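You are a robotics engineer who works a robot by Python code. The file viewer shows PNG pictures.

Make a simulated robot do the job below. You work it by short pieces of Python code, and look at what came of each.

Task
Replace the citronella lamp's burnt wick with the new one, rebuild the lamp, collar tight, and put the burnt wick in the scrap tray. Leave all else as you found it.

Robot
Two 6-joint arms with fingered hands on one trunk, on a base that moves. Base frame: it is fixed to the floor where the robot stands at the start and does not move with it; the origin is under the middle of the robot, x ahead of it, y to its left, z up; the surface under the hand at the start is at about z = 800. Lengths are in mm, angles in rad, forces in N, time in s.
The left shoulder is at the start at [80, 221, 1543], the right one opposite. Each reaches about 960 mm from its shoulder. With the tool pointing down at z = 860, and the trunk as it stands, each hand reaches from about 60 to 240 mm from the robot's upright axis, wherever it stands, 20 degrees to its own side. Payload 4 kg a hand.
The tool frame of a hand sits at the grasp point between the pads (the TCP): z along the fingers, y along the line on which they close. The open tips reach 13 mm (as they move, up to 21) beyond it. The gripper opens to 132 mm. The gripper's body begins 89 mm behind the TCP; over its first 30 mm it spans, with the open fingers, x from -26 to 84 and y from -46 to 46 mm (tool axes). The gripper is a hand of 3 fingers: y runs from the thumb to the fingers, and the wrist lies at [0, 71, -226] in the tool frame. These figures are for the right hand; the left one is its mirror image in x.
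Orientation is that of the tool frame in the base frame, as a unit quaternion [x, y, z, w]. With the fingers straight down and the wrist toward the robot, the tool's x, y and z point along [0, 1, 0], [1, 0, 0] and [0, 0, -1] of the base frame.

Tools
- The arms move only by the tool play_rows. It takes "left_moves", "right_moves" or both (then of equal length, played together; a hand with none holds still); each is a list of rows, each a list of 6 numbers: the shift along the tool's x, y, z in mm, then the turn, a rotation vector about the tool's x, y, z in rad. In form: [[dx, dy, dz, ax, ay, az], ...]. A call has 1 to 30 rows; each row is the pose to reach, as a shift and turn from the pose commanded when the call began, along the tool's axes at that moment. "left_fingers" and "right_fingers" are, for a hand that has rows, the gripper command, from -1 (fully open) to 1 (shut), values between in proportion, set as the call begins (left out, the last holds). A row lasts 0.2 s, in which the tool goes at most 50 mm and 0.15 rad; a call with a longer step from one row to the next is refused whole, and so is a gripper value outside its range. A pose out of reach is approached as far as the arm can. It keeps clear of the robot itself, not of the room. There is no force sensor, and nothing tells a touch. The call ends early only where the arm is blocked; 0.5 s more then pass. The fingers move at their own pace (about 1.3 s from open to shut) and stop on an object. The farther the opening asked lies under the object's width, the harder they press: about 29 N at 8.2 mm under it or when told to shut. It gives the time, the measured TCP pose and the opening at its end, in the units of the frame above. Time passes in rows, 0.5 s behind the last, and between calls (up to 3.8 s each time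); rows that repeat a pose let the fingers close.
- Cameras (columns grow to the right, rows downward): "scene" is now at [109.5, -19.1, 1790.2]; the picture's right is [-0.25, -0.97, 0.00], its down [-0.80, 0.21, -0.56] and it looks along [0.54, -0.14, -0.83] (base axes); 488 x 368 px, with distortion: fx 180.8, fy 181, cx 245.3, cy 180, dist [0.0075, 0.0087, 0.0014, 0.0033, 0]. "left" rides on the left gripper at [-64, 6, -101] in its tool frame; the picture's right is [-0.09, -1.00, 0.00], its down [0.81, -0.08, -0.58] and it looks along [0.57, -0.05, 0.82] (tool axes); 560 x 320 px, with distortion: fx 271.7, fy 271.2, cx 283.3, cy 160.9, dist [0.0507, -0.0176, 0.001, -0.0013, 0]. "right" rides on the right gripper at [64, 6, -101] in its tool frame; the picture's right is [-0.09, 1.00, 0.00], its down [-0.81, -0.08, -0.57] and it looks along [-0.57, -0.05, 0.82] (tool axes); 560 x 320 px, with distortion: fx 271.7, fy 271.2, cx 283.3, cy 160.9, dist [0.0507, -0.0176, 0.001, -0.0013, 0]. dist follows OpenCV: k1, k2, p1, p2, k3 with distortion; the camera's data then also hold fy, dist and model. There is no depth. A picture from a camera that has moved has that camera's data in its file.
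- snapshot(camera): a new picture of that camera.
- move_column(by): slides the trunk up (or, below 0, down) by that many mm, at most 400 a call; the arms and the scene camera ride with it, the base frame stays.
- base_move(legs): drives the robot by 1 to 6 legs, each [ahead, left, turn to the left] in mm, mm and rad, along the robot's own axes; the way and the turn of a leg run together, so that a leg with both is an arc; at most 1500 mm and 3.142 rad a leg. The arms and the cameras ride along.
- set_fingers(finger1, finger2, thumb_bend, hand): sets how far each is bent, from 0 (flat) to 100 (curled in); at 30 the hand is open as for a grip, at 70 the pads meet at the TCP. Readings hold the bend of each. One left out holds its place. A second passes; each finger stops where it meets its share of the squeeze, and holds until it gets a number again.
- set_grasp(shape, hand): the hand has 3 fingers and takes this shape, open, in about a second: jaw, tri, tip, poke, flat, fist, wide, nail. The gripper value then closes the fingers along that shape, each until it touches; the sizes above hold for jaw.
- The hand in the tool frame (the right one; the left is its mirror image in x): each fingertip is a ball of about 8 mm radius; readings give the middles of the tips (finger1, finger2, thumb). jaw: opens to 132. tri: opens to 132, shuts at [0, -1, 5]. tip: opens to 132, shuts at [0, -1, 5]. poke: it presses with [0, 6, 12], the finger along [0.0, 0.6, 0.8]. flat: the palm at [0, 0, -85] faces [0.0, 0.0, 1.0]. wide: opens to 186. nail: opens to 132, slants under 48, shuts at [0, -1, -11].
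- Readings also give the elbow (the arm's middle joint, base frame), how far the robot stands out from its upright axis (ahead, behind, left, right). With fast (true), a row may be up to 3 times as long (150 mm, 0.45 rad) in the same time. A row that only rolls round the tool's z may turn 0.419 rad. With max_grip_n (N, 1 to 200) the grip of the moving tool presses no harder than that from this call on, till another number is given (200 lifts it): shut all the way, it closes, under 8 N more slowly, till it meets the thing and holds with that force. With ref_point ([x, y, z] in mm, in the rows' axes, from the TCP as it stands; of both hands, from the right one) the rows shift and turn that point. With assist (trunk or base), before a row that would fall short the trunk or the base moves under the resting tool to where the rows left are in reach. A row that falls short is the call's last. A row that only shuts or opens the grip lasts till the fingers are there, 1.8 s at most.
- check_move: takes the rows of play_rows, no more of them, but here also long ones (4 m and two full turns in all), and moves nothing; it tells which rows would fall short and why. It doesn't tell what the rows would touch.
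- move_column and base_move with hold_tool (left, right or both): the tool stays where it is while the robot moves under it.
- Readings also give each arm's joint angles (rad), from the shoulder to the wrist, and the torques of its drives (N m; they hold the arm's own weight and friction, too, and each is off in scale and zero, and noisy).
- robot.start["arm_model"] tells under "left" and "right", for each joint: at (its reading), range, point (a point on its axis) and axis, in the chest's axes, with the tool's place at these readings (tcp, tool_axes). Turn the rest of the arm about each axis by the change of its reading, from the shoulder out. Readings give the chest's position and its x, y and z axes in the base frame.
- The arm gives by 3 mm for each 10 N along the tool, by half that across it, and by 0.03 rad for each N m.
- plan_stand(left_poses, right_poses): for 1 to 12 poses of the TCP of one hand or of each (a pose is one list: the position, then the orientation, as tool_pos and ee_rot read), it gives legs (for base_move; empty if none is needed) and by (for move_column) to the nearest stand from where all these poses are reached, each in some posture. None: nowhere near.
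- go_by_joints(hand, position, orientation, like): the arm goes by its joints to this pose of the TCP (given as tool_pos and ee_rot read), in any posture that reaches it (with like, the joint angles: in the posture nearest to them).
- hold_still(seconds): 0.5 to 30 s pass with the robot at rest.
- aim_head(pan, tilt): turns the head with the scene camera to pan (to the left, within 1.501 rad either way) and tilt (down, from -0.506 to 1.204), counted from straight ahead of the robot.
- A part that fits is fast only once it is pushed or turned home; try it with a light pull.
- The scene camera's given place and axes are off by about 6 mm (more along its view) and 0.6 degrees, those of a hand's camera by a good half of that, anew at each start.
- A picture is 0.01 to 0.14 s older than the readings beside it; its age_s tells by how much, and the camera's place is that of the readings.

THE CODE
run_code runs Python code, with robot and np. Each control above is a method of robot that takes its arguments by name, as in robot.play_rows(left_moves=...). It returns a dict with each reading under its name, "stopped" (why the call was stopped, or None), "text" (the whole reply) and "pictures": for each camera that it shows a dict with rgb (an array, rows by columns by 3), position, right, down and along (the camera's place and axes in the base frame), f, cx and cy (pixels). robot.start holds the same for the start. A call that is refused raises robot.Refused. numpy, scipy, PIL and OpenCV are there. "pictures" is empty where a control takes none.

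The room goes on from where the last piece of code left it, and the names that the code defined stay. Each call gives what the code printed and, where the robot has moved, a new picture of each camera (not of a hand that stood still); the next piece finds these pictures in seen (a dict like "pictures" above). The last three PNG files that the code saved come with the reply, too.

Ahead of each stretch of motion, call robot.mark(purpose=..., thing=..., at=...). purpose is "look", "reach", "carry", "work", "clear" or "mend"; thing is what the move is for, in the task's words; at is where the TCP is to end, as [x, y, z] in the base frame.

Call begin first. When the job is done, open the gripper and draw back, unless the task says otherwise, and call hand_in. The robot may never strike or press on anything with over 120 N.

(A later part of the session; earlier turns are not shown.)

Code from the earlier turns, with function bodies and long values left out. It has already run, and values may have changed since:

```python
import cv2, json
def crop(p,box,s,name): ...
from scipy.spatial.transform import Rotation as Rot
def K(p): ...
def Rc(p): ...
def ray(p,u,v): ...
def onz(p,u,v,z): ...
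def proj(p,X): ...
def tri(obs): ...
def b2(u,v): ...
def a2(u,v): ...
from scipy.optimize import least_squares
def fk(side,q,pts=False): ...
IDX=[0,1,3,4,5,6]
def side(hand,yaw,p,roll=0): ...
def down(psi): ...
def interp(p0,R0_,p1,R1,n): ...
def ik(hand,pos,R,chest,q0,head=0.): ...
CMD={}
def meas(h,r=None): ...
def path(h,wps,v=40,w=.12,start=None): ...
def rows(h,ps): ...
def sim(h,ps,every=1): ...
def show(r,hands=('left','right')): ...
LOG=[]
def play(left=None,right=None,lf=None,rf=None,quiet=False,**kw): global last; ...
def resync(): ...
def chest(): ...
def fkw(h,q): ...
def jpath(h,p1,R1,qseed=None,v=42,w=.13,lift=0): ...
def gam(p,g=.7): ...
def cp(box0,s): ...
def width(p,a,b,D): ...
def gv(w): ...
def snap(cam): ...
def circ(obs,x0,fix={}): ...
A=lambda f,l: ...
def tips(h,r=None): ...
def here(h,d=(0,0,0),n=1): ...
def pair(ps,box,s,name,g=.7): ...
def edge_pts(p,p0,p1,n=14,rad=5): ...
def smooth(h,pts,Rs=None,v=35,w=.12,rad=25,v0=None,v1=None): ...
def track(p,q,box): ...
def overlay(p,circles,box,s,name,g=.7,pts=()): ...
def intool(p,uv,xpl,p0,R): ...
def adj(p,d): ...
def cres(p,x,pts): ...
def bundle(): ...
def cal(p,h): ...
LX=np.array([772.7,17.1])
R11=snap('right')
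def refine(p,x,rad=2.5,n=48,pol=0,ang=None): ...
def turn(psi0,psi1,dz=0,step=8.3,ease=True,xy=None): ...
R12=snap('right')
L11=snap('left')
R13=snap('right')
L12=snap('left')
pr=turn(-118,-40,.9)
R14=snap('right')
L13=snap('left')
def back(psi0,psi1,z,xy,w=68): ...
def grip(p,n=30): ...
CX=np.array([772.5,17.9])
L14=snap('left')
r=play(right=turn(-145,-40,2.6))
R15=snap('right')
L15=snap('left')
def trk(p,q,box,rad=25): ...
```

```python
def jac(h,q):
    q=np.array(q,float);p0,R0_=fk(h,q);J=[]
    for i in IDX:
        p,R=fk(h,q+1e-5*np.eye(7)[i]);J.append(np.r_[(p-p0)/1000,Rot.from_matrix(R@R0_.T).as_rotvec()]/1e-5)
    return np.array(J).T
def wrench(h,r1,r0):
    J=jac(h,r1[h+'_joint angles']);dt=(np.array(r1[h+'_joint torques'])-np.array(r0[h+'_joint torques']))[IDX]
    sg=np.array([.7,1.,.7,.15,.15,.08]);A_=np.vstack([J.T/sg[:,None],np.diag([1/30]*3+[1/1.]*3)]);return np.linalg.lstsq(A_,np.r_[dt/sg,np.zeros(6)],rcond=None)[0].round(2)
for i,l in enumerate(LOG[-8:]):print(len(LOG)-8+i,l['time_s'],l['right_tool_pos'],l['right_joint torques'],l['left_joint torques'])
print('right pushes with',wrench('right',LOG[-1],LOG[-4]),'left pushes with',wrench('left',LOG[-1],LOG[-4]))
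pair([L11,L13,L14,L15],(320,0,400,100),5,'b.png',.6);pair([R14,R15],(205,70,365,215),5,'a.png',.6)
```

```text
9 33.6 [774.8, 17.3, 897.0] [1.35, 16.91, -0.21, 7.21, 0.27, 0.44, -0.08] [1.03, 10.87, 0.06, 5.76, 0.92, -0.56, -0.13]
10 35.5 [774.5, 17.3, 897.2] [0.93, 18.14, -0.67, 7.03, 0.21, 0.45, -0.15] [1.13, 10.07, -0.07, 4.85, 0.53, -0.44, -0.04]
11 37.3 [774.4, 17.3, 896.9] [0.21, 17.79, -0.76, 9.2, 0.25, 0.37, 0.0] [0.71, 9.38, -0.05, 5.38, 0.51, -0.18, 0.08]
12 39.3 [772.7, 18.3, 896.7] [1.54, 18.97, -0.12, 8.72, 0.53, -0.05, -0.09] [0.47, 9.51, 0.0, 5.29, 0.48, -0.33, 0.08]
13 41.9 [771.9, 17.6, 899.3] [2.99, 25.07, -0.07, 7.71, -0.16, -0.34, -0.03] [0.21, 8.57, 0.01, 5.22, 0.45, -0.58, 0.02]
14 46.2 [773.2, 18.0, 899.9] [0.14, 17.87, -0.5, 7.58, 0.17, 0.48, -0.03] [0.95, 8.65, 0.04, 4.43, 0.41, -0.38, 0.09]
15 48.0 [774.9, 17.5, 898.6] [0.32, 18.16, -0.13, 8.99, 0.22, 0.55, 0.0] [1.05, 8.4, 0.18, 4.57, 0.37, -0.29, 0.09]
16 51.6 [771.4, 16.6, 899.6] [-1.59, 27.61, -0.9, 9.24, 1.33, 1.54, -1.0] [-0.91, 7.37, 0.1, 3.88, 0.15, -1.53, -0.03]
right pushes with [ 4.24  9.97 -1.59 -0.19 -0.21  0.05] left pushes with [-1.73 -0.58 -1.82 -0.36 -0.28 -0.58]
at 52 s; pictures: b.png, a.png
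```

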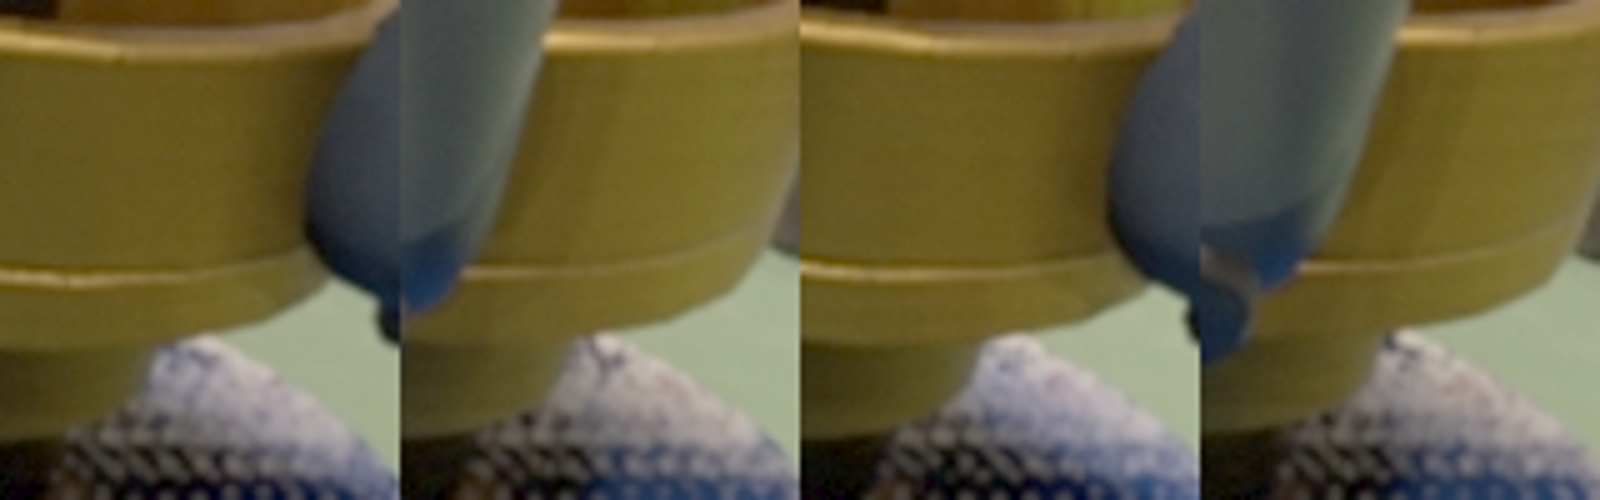

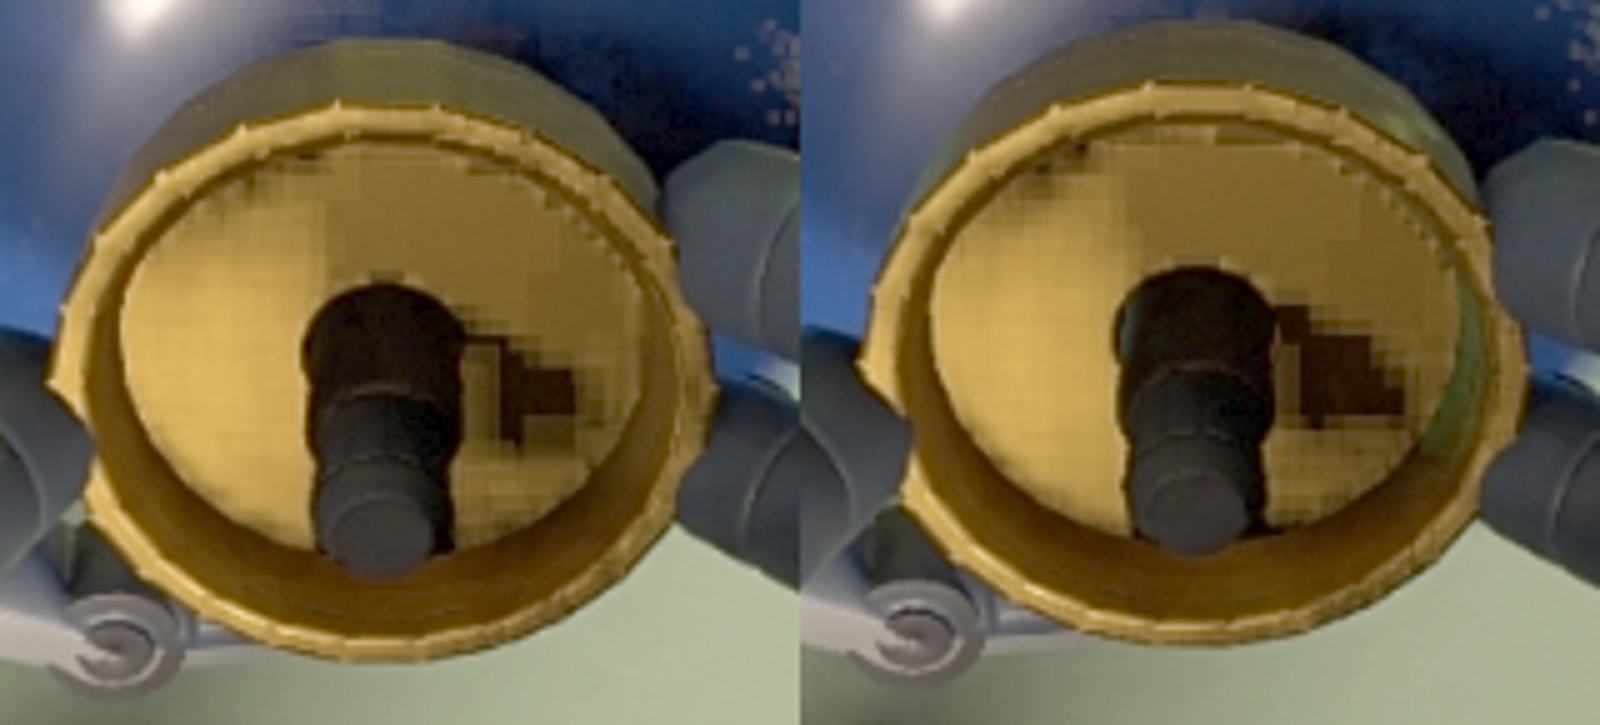

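```python
r=play(right=path('right',[(CMD['right'][0]+[-.7,-1.8,3],None,2)]));show(r,['left'])
R16=snap('right');L16=snap('left')
print('right pushes with',wrench('right',LOG[-1],LOG[13]),'left pushes with',wrench('left',LOG[-1],LOG[13]))
pair([L15,L16],(200,0,420,130),3.5,'b.png',.6);pair([R15,R16],(205,70,365,215),5,'a.png',.6)
```

```text
t 52.3 stopped None
right [771.1  16.3 899.9] dp [-0.7  0.2 -3.5] dr [ 0.003  0.004 -0.002] w 49.8 bend [54.0, 55.0, 55.0] 
  q [-0.304, 0.77, 0.0, 0.845, 0.628, -1.957, 1.143] tq [1.77, 29.92, -0.31, 11.02, 1.21, 0.56, -0.5]
t 52.3 stopped None
left [770.9  21.1 837.3] dp [ 2.7  0.9 -0.9] dr [-0.004  0.003 -0.   ] w 120.5 bend [37.0, 35.0, 32.0] 
  q [-0.049, 0.152, 0.0, 1.051, 1.595, -1.216, -0.265] tq [-0.41, 6.71, 0.11, 4.17, 0.1, -0.85, 0.1]
right pushes with [ 1.43  3.43  6.27  0.47 -0.26 -0.25] left pushes with [-1.93 -0.48 -1.63 -0.04 -0.1   0.04]
at 52 s; pictures: scene, b.png, a.png
```

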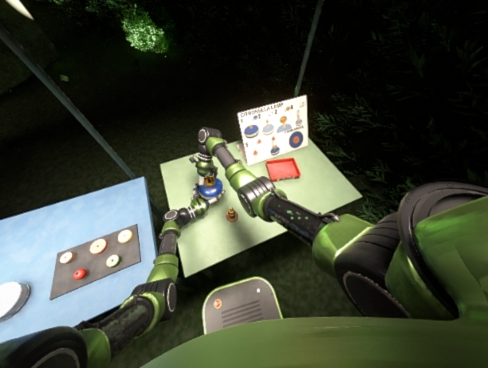

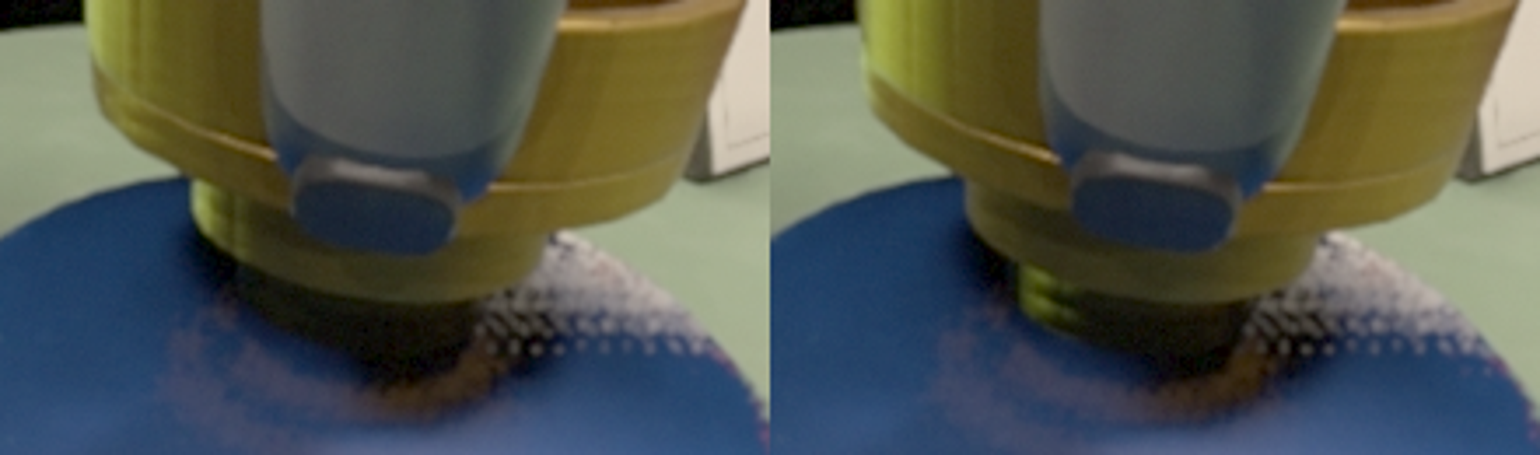

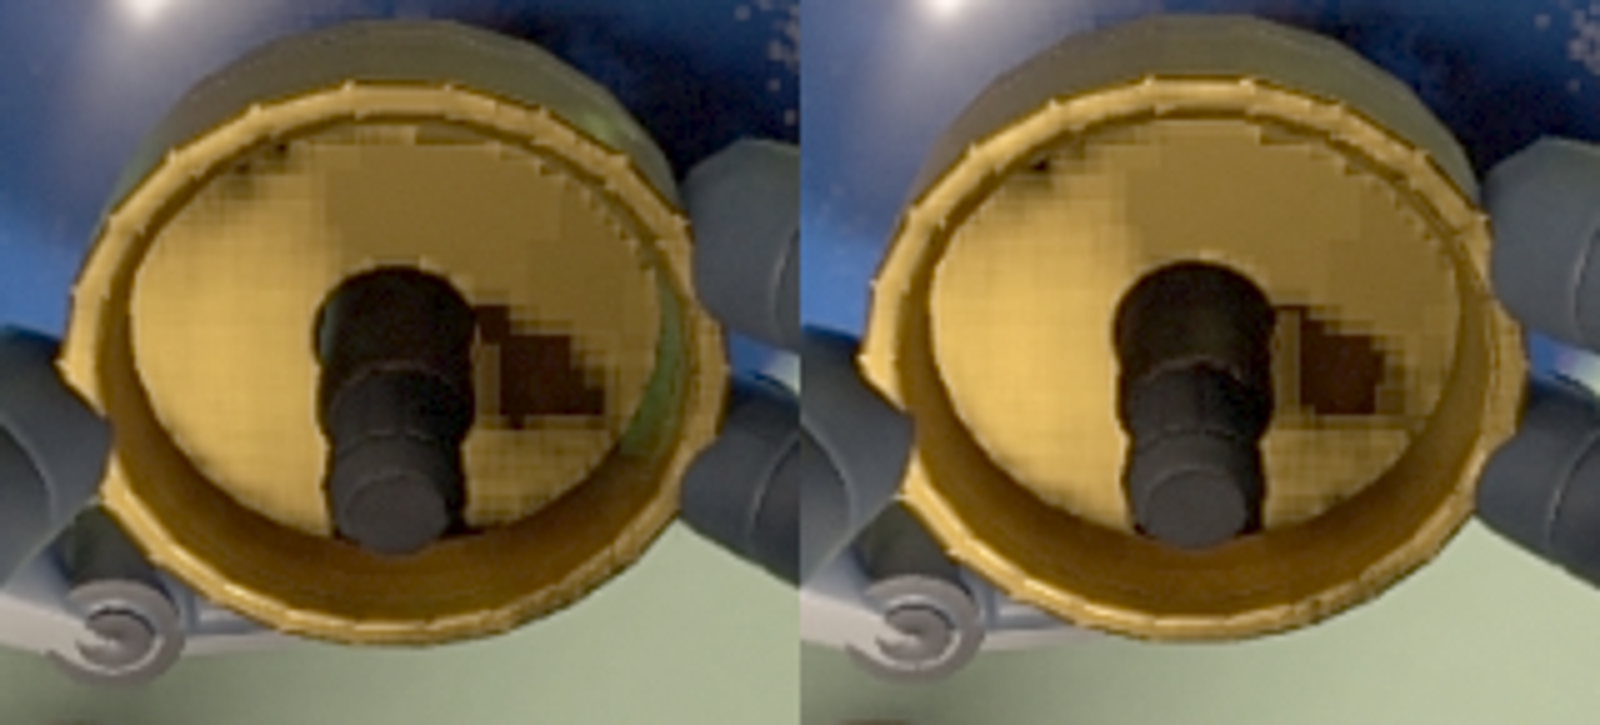

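```python
def collar_in_tool(pic=None,z0=-3.):
    pic=cal(pic or snap('right'),'r');p,R=meas('right');x=np.r_[p+R@[0,0,z0],28.6]
    psi=np.degrees(np.arctan2(R[1,1],R[0,1]))
    for rad in (4.5,2.5):
        pts=refine(pic,x,rad,n=40);
        for it in range(2):
            s=least_squares(lambda v:cres(pic,np.r_[v,28.6],pts),x[:3],loss='cauchy',f_scale=.5);x=np.r_[s.x,28.6]
    return R.T@(x[:3]-p),x,np.median(abs(s.fun))
def back(psi0,psi1,p1,w=68):
    p0=CMD['right'][0];ps=turn(psi0,psi1,p1[2]-p0[2],step=8.5,xy=p1[:2])
    return play(right=[(p0+[0,0,min(0,p1[2]-p0[2])],CMD['right'][1])]+[(np.r_[p[:2],p1[2]],R) for p,R in ps],rf=gv(w),quiet=True)
def back(psi0,psi1,p1,w=68):
    p1=np.array(p1,float);R=CMD['right'][1];p0=CMD['right'][0];CMD['right']=(p1,R);ps=turn(psi0,psi1,0,step=15);CMD['right']=(p0,R)
    return play(right=[(p1,R)]+ps,rf=gv(w),quiet=True)
r=back(-40,-145,[771.4,16.6,898.8]);show(r,['right'])
R17=snap('right');t,x,e_=collar_in_tool(R17);print(t,x,e_)
overlay(cal(R17,'r'),[x],(140,60,440,220),4,'b.png',.6)
```

```text
t 54.9 stopped None
right [773.9  17.1 899.4] dp [2.5 0.5 0.6] dr [ 0.004 -0.005 -0.008] w 67.5 bend [50.0, 50.0, 50.0] 
  q [-0.377, 0.426, 0.0, 1.431, 0.159, -1.166, 2.908] tq [-0.28, 16.94, -0.85, 7.84, 0.15, 0.56, -0.02]
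[ 0.856 -0.596 -0.733] [774.872  16.73  900.135  28.6  ] 0.2782984593220408
at 55 s; pictures: scene, right, b.png
```

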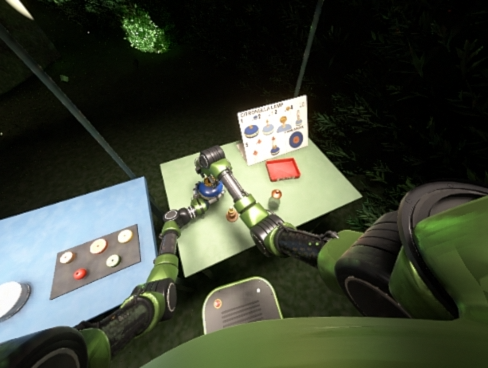

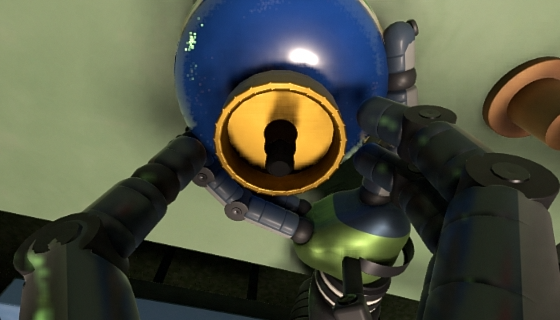

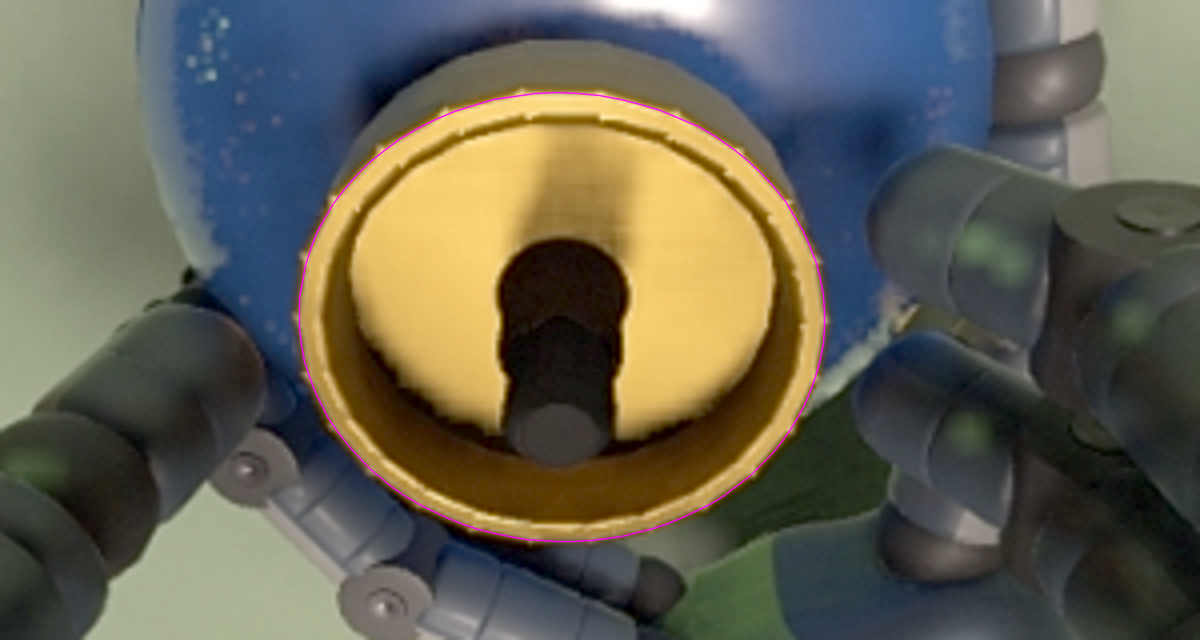

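```python
def collar_in_tool(pic=None,r=None,t0=(0,0,-2.5)):
    pic=cal(pic or snap('right'),'r');p,R=meas('right',r);x=np.r_[p+R@np.array(t0),28.6]
    for rad in (4.5,2.5):
        pts=refine(pic,x,rad,n=40)
        for it in range(2):
            s=least_squares(lambda v:cres(pic,np.r_[v,28.6],pts),x[:3],loss='cauchy',f_scale=.5);x=np.r_[s.x,28.6]
    return R.T@(x[:3]-p),x,np.median(abs(s.fun))
for Rx,i in ((R11,10),(R12,11),(R13,12),(R14,13),(R15,16),(R16,17)):print(collar_in_tool(Rx,LOG[i]))
ref=collar_in_tool(R13,LOG[12])[0]
d=CMD['right'][1]@(t-ref);print('corr',d)
r=grip(CMD['right'][0]+d*[1,1,.6]);print(r['right_grip_width'],r['right_fingertips']);show(r)
R18=snap('right');L17=snap('left');print(collar_in_tool(R18))
r=play(right=turn(-145,-40,3.,xy=CMD['right'][0][:2]+[.3,-.6]));show(r,['left'])
R19=snap('right');L18=snap('left');print(collar_in_tool(R19));print('right pushes with',wrench('right',LOG[-1],LOG[13]))
pair([L15,L17,L18],(200,0,420,130),2.5,'b.png',.6);pair([R18,R19],(205,70,365,215),5,'a.png',.6)
```

```text
(array([-2.814,  0.363,  2.895]), array([772.527,  19.347, 894.311,  28.6  ]), np.float64(0.6986271952903007))
(array([-2.652,  0.369,  2.209]), array([772.509,  19.205, 894.7  ,  28.6  ]), np.float64(0.597161679679125))
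(array([ 0.709, -0.312, -1.584]), array([773.467,  18.232, 898.286,  28.6  ]), np.float64(0.329865255782403))
(array([-0.699, -0.59 , -0.461]), array([770.998,  17.444, 899.76 ,  28.6  ]), np.float64(0.49745866757695045))
(array([-0.895,  0.976, -1.512]), array([771.574,  15.285, 901.111,  28.6  ]), np.float64(0.3625121428944292))
(array([-0.626,  1.05 , -1.147]), array([771.504,  15.141, 901.042,  28.6  ]), np.float64(0.44006123826234755))
corr [ 0.316  0.042 -0.851]
50.3 [[11.8, 33.1, 4.8], [-12.0, 31.2, 4.9], [0.4, -33.5, 3.1]]
t 56.6 stopped None
left [770.9  21.3 837.2] dp [ 2.7  1.1 -1. ] dr [0.    0.001 0.001] w 120.6 bend [37.0, 35.0, 32.0] 
  q [-0.051, 0.154, 0.0, 1.049, 1.595, -1.215, -0.265] tq [0.28, 7.07, 0.0, 4.09, 0.18, -1.0, 0.08]
right [772.6  17.9 899.3] dp [0.9 1.3 1. ] dr [ 0.003 -0.004 -0.008] w 50.3 bend [55.0, 56.0, 54.0] 
  q [-0.379, 0.426, 0.0, 1.426, 0.161, -1.164, 2.906] tq [1.72, 17.18, -0.16, 8.22, -0.14, 0.29, -0.2]
(array([-1.703, -0.568,  3.843]), array([772.116,  19.634, 895.46 ,  28.6  ]), np.float64(0.35954353697201913))
t 59.9 stopped None
right [770.6  13.3 900.7] dp [-1.4 -2.7 -0.6] dr [ 0.005  0.003 -0.006] w 50.2 bend [55.0, 56.0, 55.0] 
  q [-0.3, 0.766, 0.0, 0.852, 0.632, -1.957, 1.147] tq [-2.2, 26.77, -0.52, 9.91, 1.61, 0.7, -0.61]
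t 59.9 stopped None
left [771.3  21.7 838.1] dp [ 3.1  1.5 -0.1] dr [-0.004  0.002  0.003] w 120.6 bend [37.0, 35.0, 32.0] 
  q [-0.049, 0.152, 0.0, 1.051, 1.595, -1.213, -0.265] tq [-1.57, 6.26, -0.03, 4.17, 0.08, -1.57, -0.01]
(array([ 0. ,  0. , -2.5]), array([770.606,  13.286, 903.2  ,  28.6  ]), np.float64(1.4995344148256908))
right pushes with [-1.67  8.99  2.08 -0.17 -0.7  -0.2 ]
at 60 s; pictures: scene, right, b.png, a.png
```

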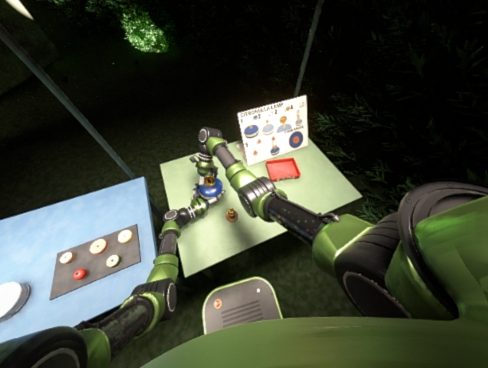

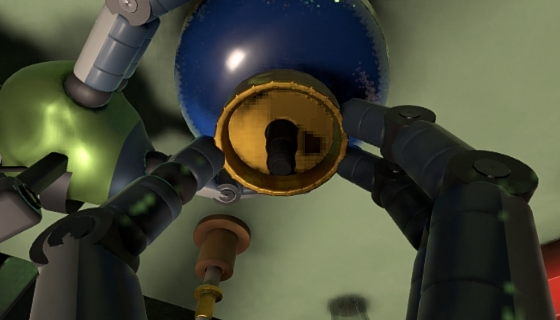

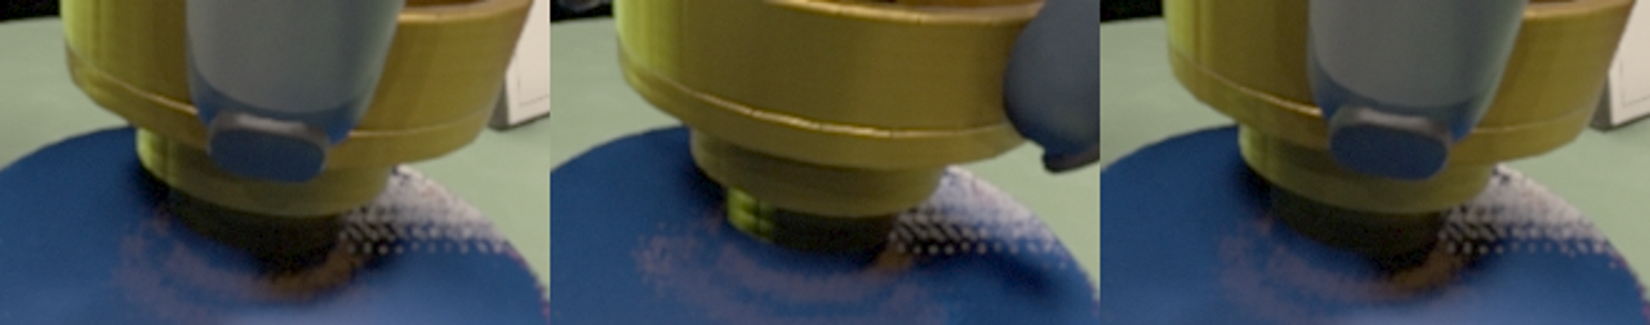

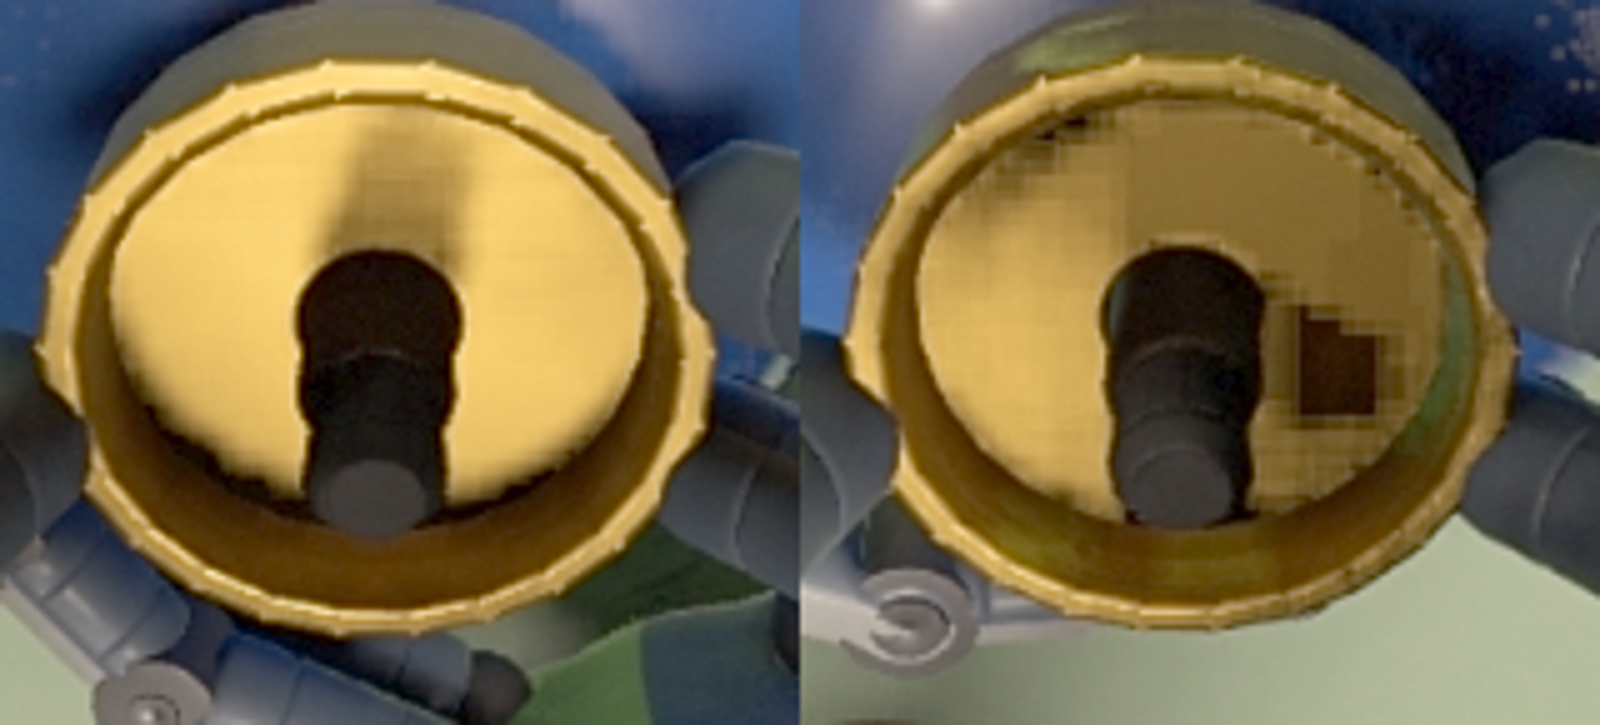

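```python
r=play(right=path('right',[(CMD['right'][0]+[0,-2,3],None,2)]));show(r,['left'])
R20=snap('right');L19=snap('left')
print('right pushes with',wrench('right',LOG[-1],LOG[13]))
pair([L18,L19],(200,0,420,130),3.5,'b.png',.6);pair([R19,R20],(205,70,365,215),5,'a.png',.6)
```

```text
t 60.9 stopped None
right [773.3  12.8 900.4] dp [ 1.3 -1.2 -3.9] dr [ 0.004  0.002 -0.006] w 49.5 bend [55.0, 56.0, 55.0] 
  q [-0.3, 0.761, 0.0, 0.866, 0.63, -1.963, 1.15] tq [0.45, 29.51, -0.51, 11.11, 1.46, 0.05, -0.32]
t 60.9 stopped None
left [771.3  21.7 838.1] dp [ 3.1  1.5 -0.1] dr [-0.004  0.002  0.003] w 120.6 bend [37.0, 35.0, 32.0] 
  q [-0.049, 0.15, 0.0, 1.056, 1.595, -1.213, -0.264] tq [-1.16, 6.21, -0.05, 4.12, 0.05, -1.36, 0.06]
right pushes with [-1.9   4.38  8.    0.24 -0.46 -0.28]
at 61 s; pictures: scene, b.png, a.png
```

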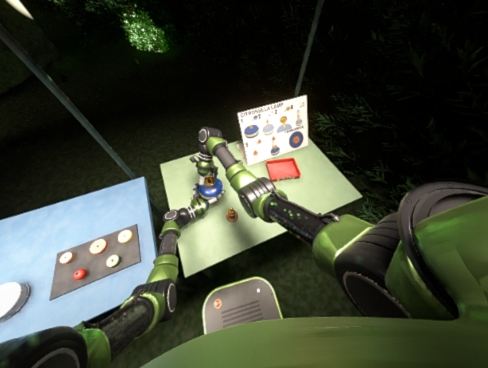

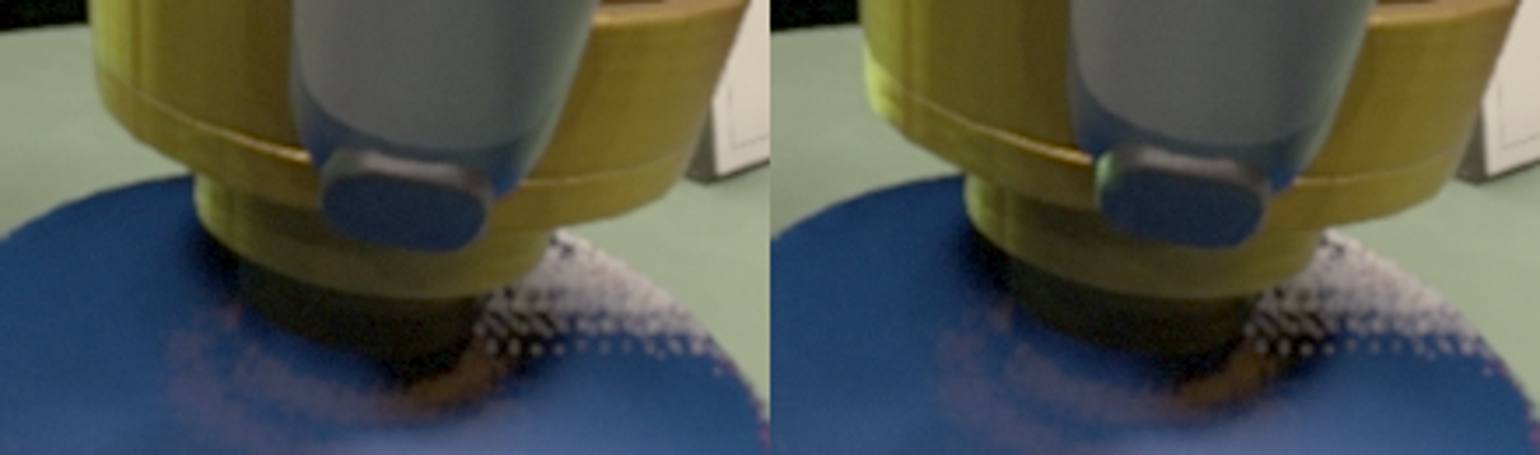

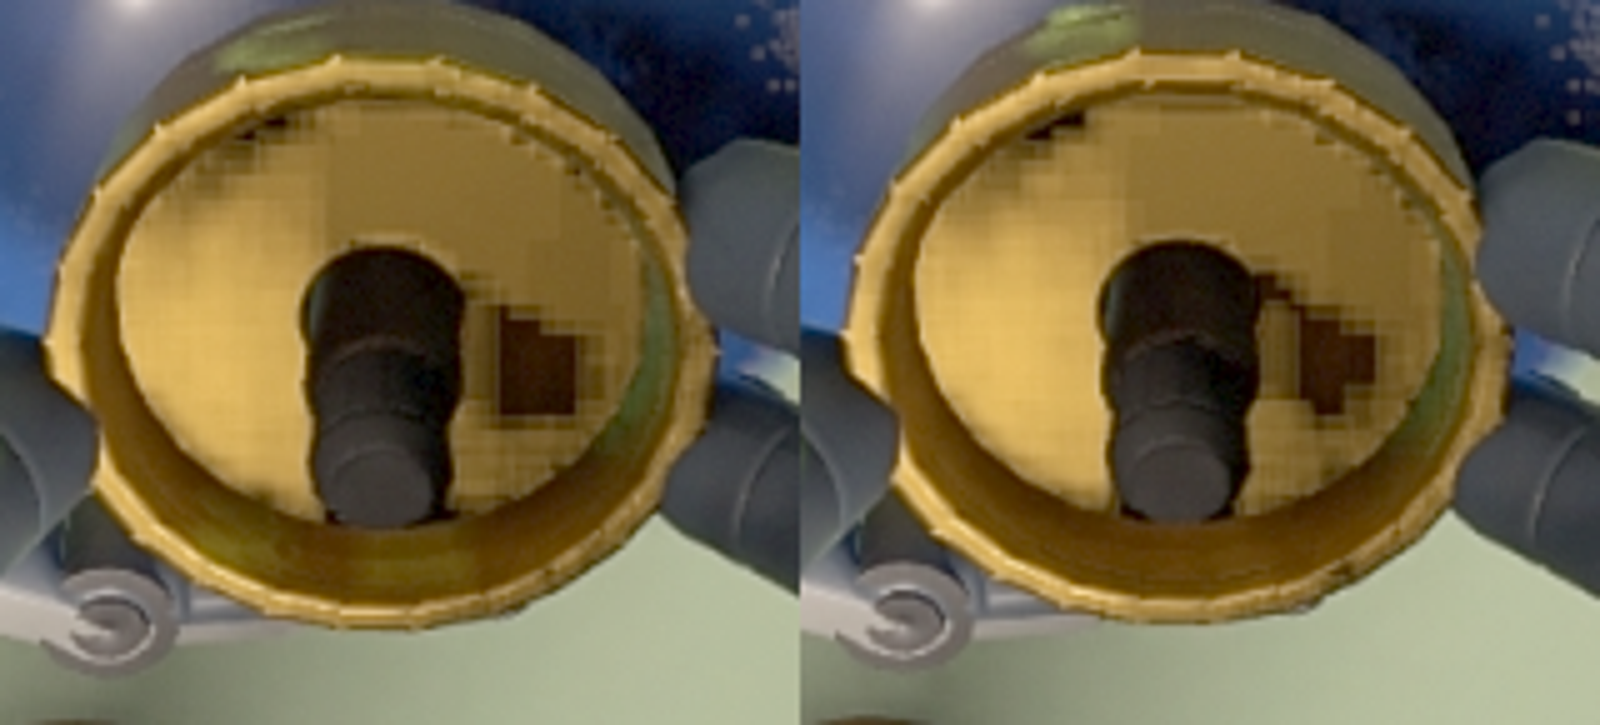

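```python
def rel_collar(pa,pb):
    """offset of the collar in pb against pa (same hand yaw), tool axes"""
    A_=gam(pa,.6).mean(2).astype(np.float32);B_=gam(pb,.6).mean(2).astype(np.float32)
    M=np.zeros(A_.shape,np.uint8);cv2.ellipse(M,(283,147),(70,60),0,0,360,255,-1);cv2.ellipse(M,(283,147),(22,45),0,0,360,0,-1)
    t0=trk(pa,pb,(235,88,335,125),20)[0];W=np.array([[1,0,t0[0]],[0,1,t0[1]]],np.float32)
    cc,W=cv2.findTransformECC(A_,B_,W,cv2.MOTION_AFFINE,(3,200,1e-6),M,3)
    p=cal(R11,'r');P0,R=meas('right',LOG[10]);x0=np.r_[P0+R@[-.5,.6,-3.5]];t=np.linspace(0,2*np.pi,12,endpoint=False);ring=np.c_[28.7*np.cos(t),28.7*np.sin(t),0*t]
    u=proj(p,x0+ring)@W[:,:2].T+W[:,2]
    s=least_squares(lambda d:(proj(p,x0+R@d+ring)-u).ravel(),np.zeros(3));return s.x.round(2),round(cc,3)
print('R17',rel_collar(R11,R17),'R18',rel_collar(R11,R18),'R12',rel_collar(R11,R12))
r=back(-40,-145,[773.2,16.3,897.8]);show(r,['right'])
R21=snap('right');t,cc=rel_collar(R11,R21);print(t,cc)
```

```text
R17 (array([ 2.66, -0.81,  1.93]), 0.988) R18 (array([ 3.19, -0.71,  0.62]), 0.969) R12 (array([-0.02, -0.07, -0.14]), 0.981)
t 63.5 stopped None
right [773.2  15.2 901.1] dp [ 0.  -1.1  3.3] dr [ 0.002 -0.001 -0.009] w 67.6 bend [50.0, 49.0, 49.0] 
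  q [-0.375, 0.431, 0.0, 1.421, 0.159, -1.168, 2.908] tq [0.38, 16.51, -0.65, 7.95, 0.18, 0.43, 0.07]
[ 1.28 -0.73  1.04] 0.993
at 64 s; pictures: scene, right
```

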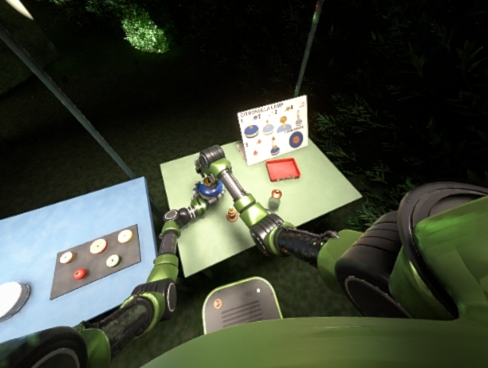

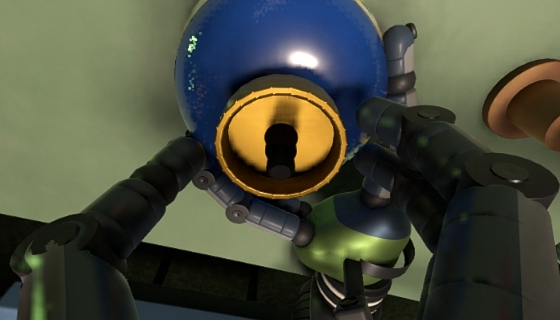

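```python
d=CMD['right'][1]@t
r=grip(CMD['right'][0]+d);print(r['right_grip_width'],CMD['right'][0]);R22=snap('right');L20=snap('left');print(rel_collar(R11,R22))
ps=turn(-145,-40,1.5);n=len(ps)
ps=[(p+[0,0,max(0,i-(n-5))*1.1],R) for i,(p,R) in enumerate(ps)]
r=play(right=ps);show(r,['left'])
R23=snap('right');L21=snap('left');print('right pushes with',wrench('right',LOG[-1],LOG[13]))
pair([L18,L20,L21],(200,0,420,130),2.5,'b.png',.6);pair([R22,R23],(205,70,365,215),5,'a.png',.6)
```

```text
52.1 [774.532  15.67  896.76 ]
(array([ 0.69, -0.31,  0.2 ]), 0.985)
t 67.9 stopped None
right [773.6  15.4 901.1] dp [-0.9 -0.3 -1.6] dr [ 0.001  0.007 -0.008] w 50.0 bend [55.0, 55.0, 55.0] 
  q [-0.302, 0.78, 0.0, 0.824, 0.628, -1.95, 1.141] tq [0.84, 29.74, -0.53, 10.49, 0.9, 0.61, -0.51]
t 67.9 stopped None
left [771.3  21.  837.9] dp [ 3.1  0.8 -0.3] dr [-0.004  0.002  0.003] w 120.6 bend [37.0, 35.0, 32.0] 
  q [-0.051, 0.152, 0.0, 1.052, 1.595, -1.213, -0.262] tq [-0.23, 5.99, 0.14, 4.2, -0.02, -1.21, 0.02]
right pushes with [ 2.29  4.97  4.84 -0.07 -0.21 -0.07]
at 68 s; pictures: scene, right, b.png, a.png
```

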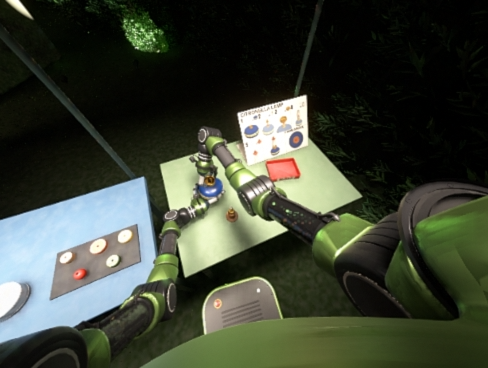

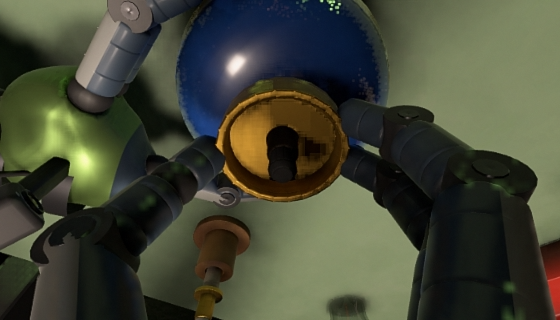

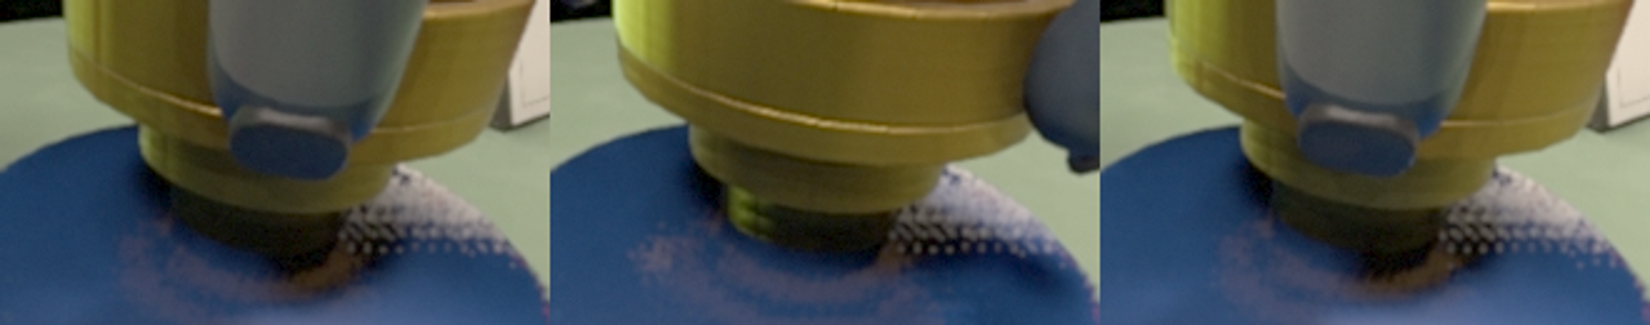

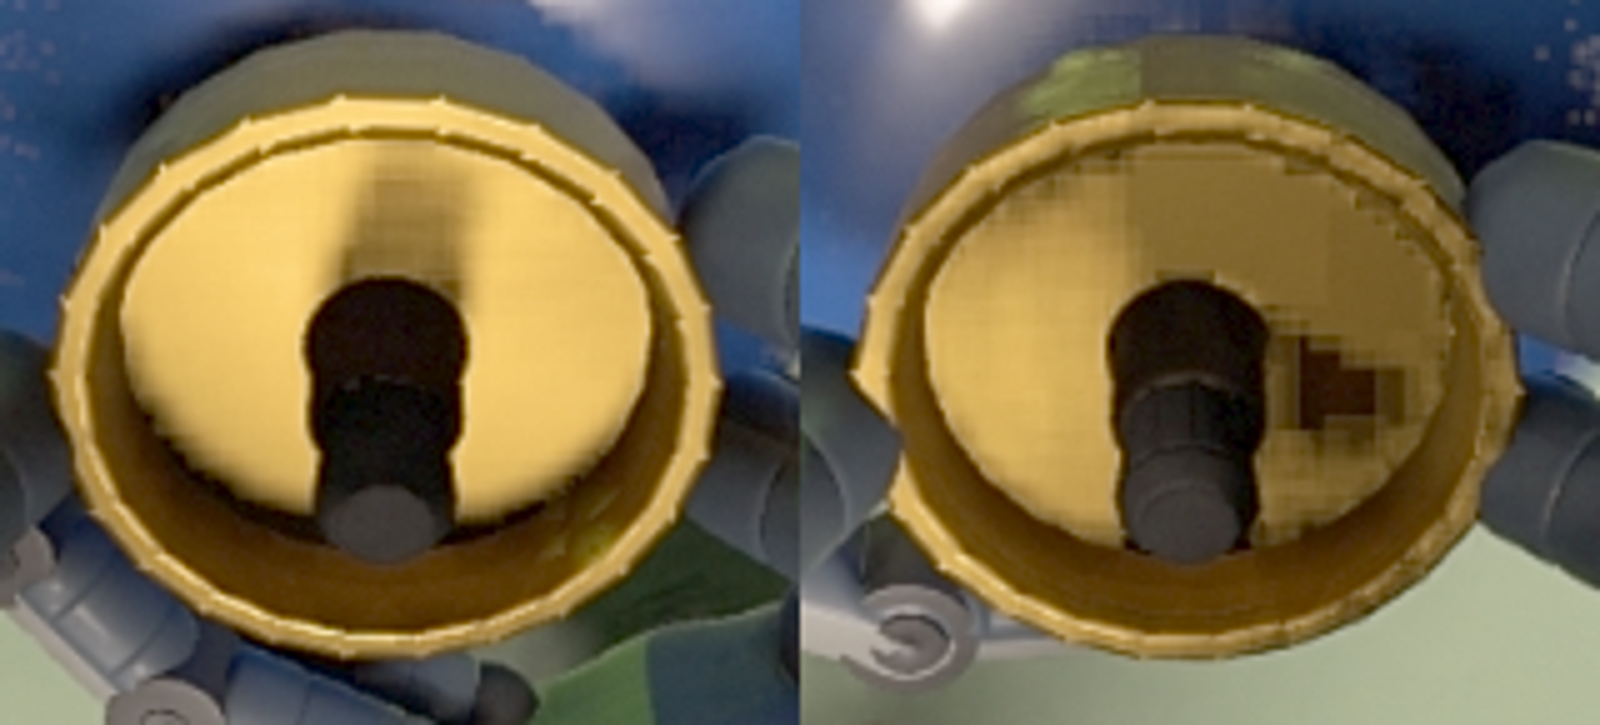

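```python
GP=np.array([774.7,15.5,897.2]);TOT=418
def skirt_row(L):
    """row of the skirt's lower edge and of the font's band edge, left camera"""
    G=cv2.GaussianBlur(gam(L,.6).astype(float),(0,0),.8);out=[]
    for (x0,x1,y0,y1,chn) in ((312,332,60,100,1),(280,300,245,270,0)):
        v=G[y0:y1,x0:x1,chn].mean(1);g=np.gradient(v)*(-1 if chn==1 else 1);k=int(np.argmax(g[1:-1]))+1
        out.append(y0+k+.5*(g[k-1]-g[k+1])/(g[k-1]-2*g[k]+g[k+1]))
    return np.round(out,1)
for Lx in (L11,L12,L14,L17,L20,L21):print(skirt_row(Lx))
def unscrew():
    global GP,TOT
    r=back(-40,-145,GP);t,cc=rel_collar(R11,snap('right'));print('offset',t,cc)
    d=CMD['right'][1]@t if cc>.95 and abs(t).max()<4 else np.zeros(3);GP=GP+d*.7
    grip(GP);La=snap('left')
    ps=turn(-145,-40,1.5,xy=GP[:2]+[-.5,-.5]);n=len(ps);ps=[(p+[0,0,max(0,i-(n-5))*1.1],R) for i,(p,R) in enumerate(ps)]
    r=play(right=ps);TOT+=105;Lb=snap('left');GP=GP+[0,0,.6]
    print('total',TOT,'pull',wrench('right',LOG[-1],LOG[13]),skirt_row(La),skirt_row(Lb));pair([L11,La,Lb],(200,0,420,130),2.5,'b.png',.6);return La,Lb
L22,L23=unscrew()
```

```text
[ 87.8 256.9]
[ 87.5 256.6]
[ 87.2 255.5]
[ 86.1 255.5]
[ 84.8 254.8]
[ 83.1 253.9]
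offset [-0.26  0.58 -0.74] 0.984
t 75.7 stopped None
right [773.6  15.  900.2] dp [-0.2  0.1 -3.4] dr [ 0.005  0.003 -0.002] w 50.1 bend [55.0, 54.0, 55.0] 
  q [-0.302, 0.777, 0.0, 0.834, 0.628, -1.955, 1.14] tq [1.98, 28.21, -0.69, 10.88, 0.26, -0.56, 0.04]
total 523 pull [-3.53  0.56  8.04 -0.19 -0.79 -0.18] [ 83.7 254.5] [ 81.4 253.3]
at 76 s; pictures: scene, b.png
```

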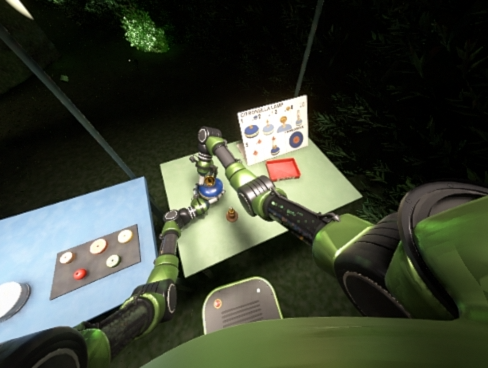

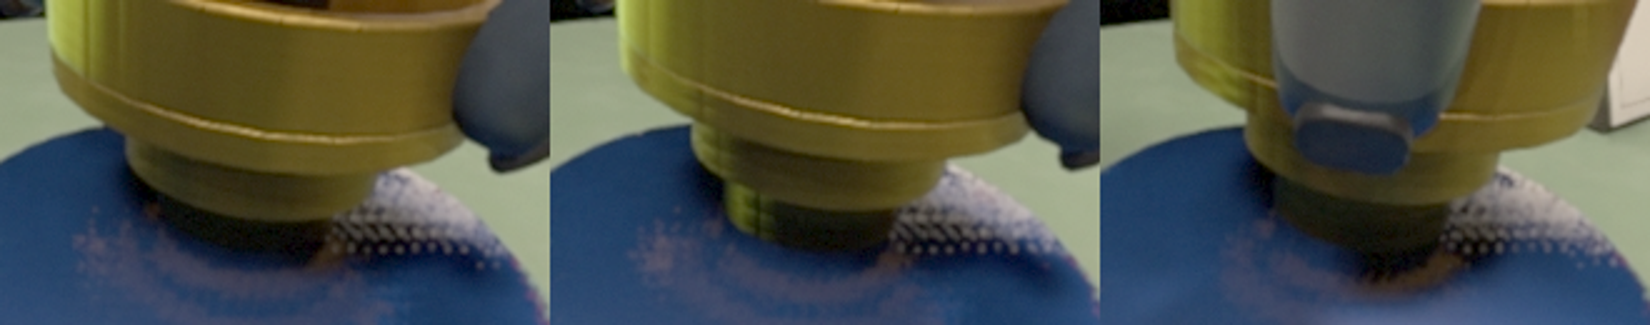

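```python
L24,L25=unscrew()
```

```text
offset [ 0.02  0.53 -0.22] 0.985
t 83.3 stopped None
right [774.8  14.6 901.9] dp [ 1.3 -0.1 -2.5] dr [ 0.009 -0.005 -0.001] w 50.1 bend [55.0, 55.0, 54.0] 
  q [-0.3, 0.764, 0.0, 0.859, 0.632, -1.96, 1.141] tq [1.94, 28.74, 0.0, 10.35, 0.52, -0.53, 0.05]
total 628 pull [-2.28  1.24  7.74 -0.1  -0.36 -0.19] [ 82.7 254.3] [ 80.6 253.5]
at 83 s; pictures: scene, b.png
```

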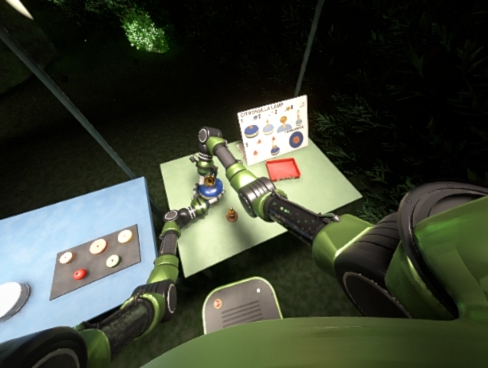

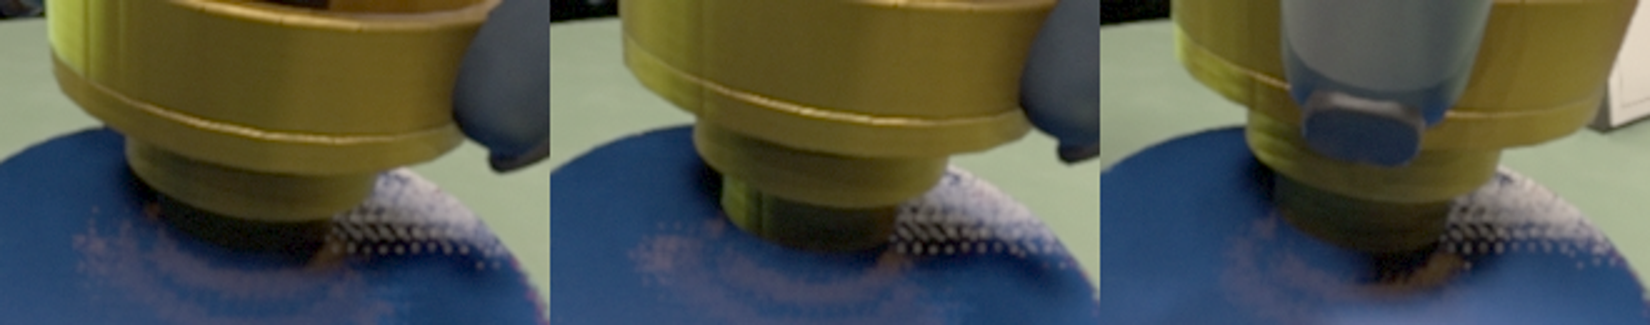

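```python
L26,L27=unscrew()
```

```text
offset [0.48 0.12 0.46] 0.985
t 90.7 stopped None
right [773.1  15.  902.1] dp [-0.5  0.6 -2.6] dr [ 0.007  0.003 -0.006] w 49.7 bend [55.0, 55.0, 55.0] 
  q [-0.3, 0.766, 0.0, 0.855, 0.635, -1.96, 1.147] tq [0.85, 30.67, -0.91, 10.47, 0.95, -0.29, -0.22]
total 733 pull [ 0.07  3.81  8.41 -0.22  0.01  0.03] [ 81.2 254.2] [ 79.6 253.4]
at 91 s; pictures: scene, b.png
```

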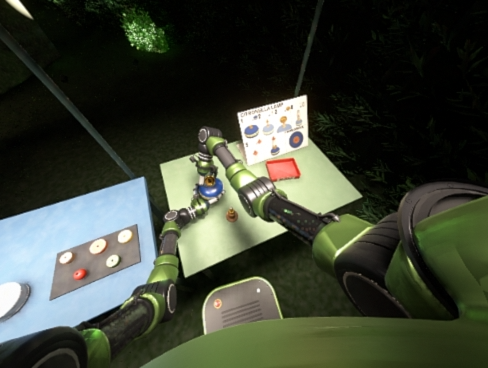

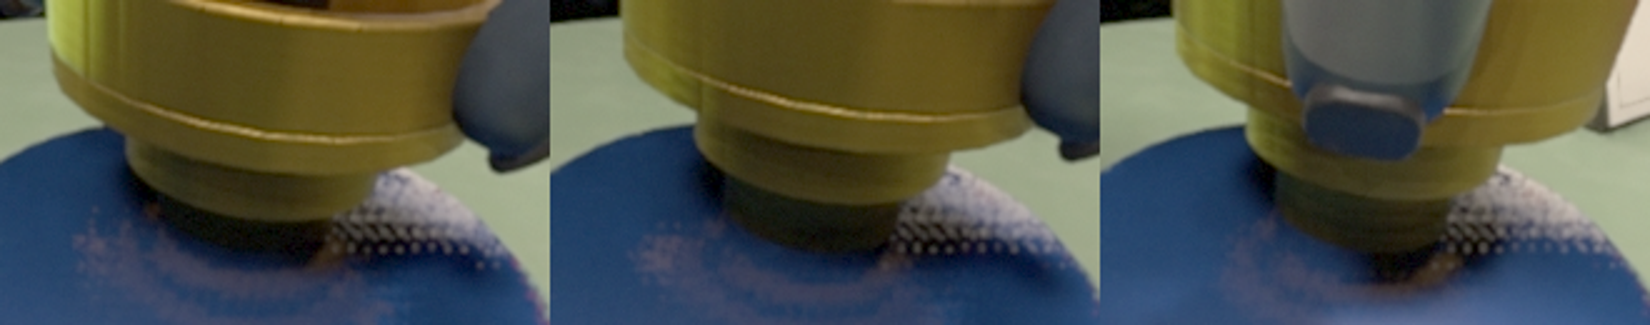

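```python
L28,L29=unscrew()
```

```text
offset [-0.27  1.08  0.9 ] 0.983
t 97.8 stopped None
right [773.6  14.1 902. ] dp [ 0.7  0.  -2.6] dr [ 0.007 -0.001 -0.004] w 50.5 bend [55.0, 55.0, 54.0] 
  q [-0.3, 0.766, 0.0, 0.855, 0.634, -1.962, 1.145] tq [2.06, 27.87, -0.22, 9.7, 0.44, -0.86, 0.07]
total 838 pull [-2.98  0.51  6.97 -0.06 -0.26 -0.06] [ 79.9 253.7] [ 78.3 253.2]
at 98 s; pictures: scene, b.png
```

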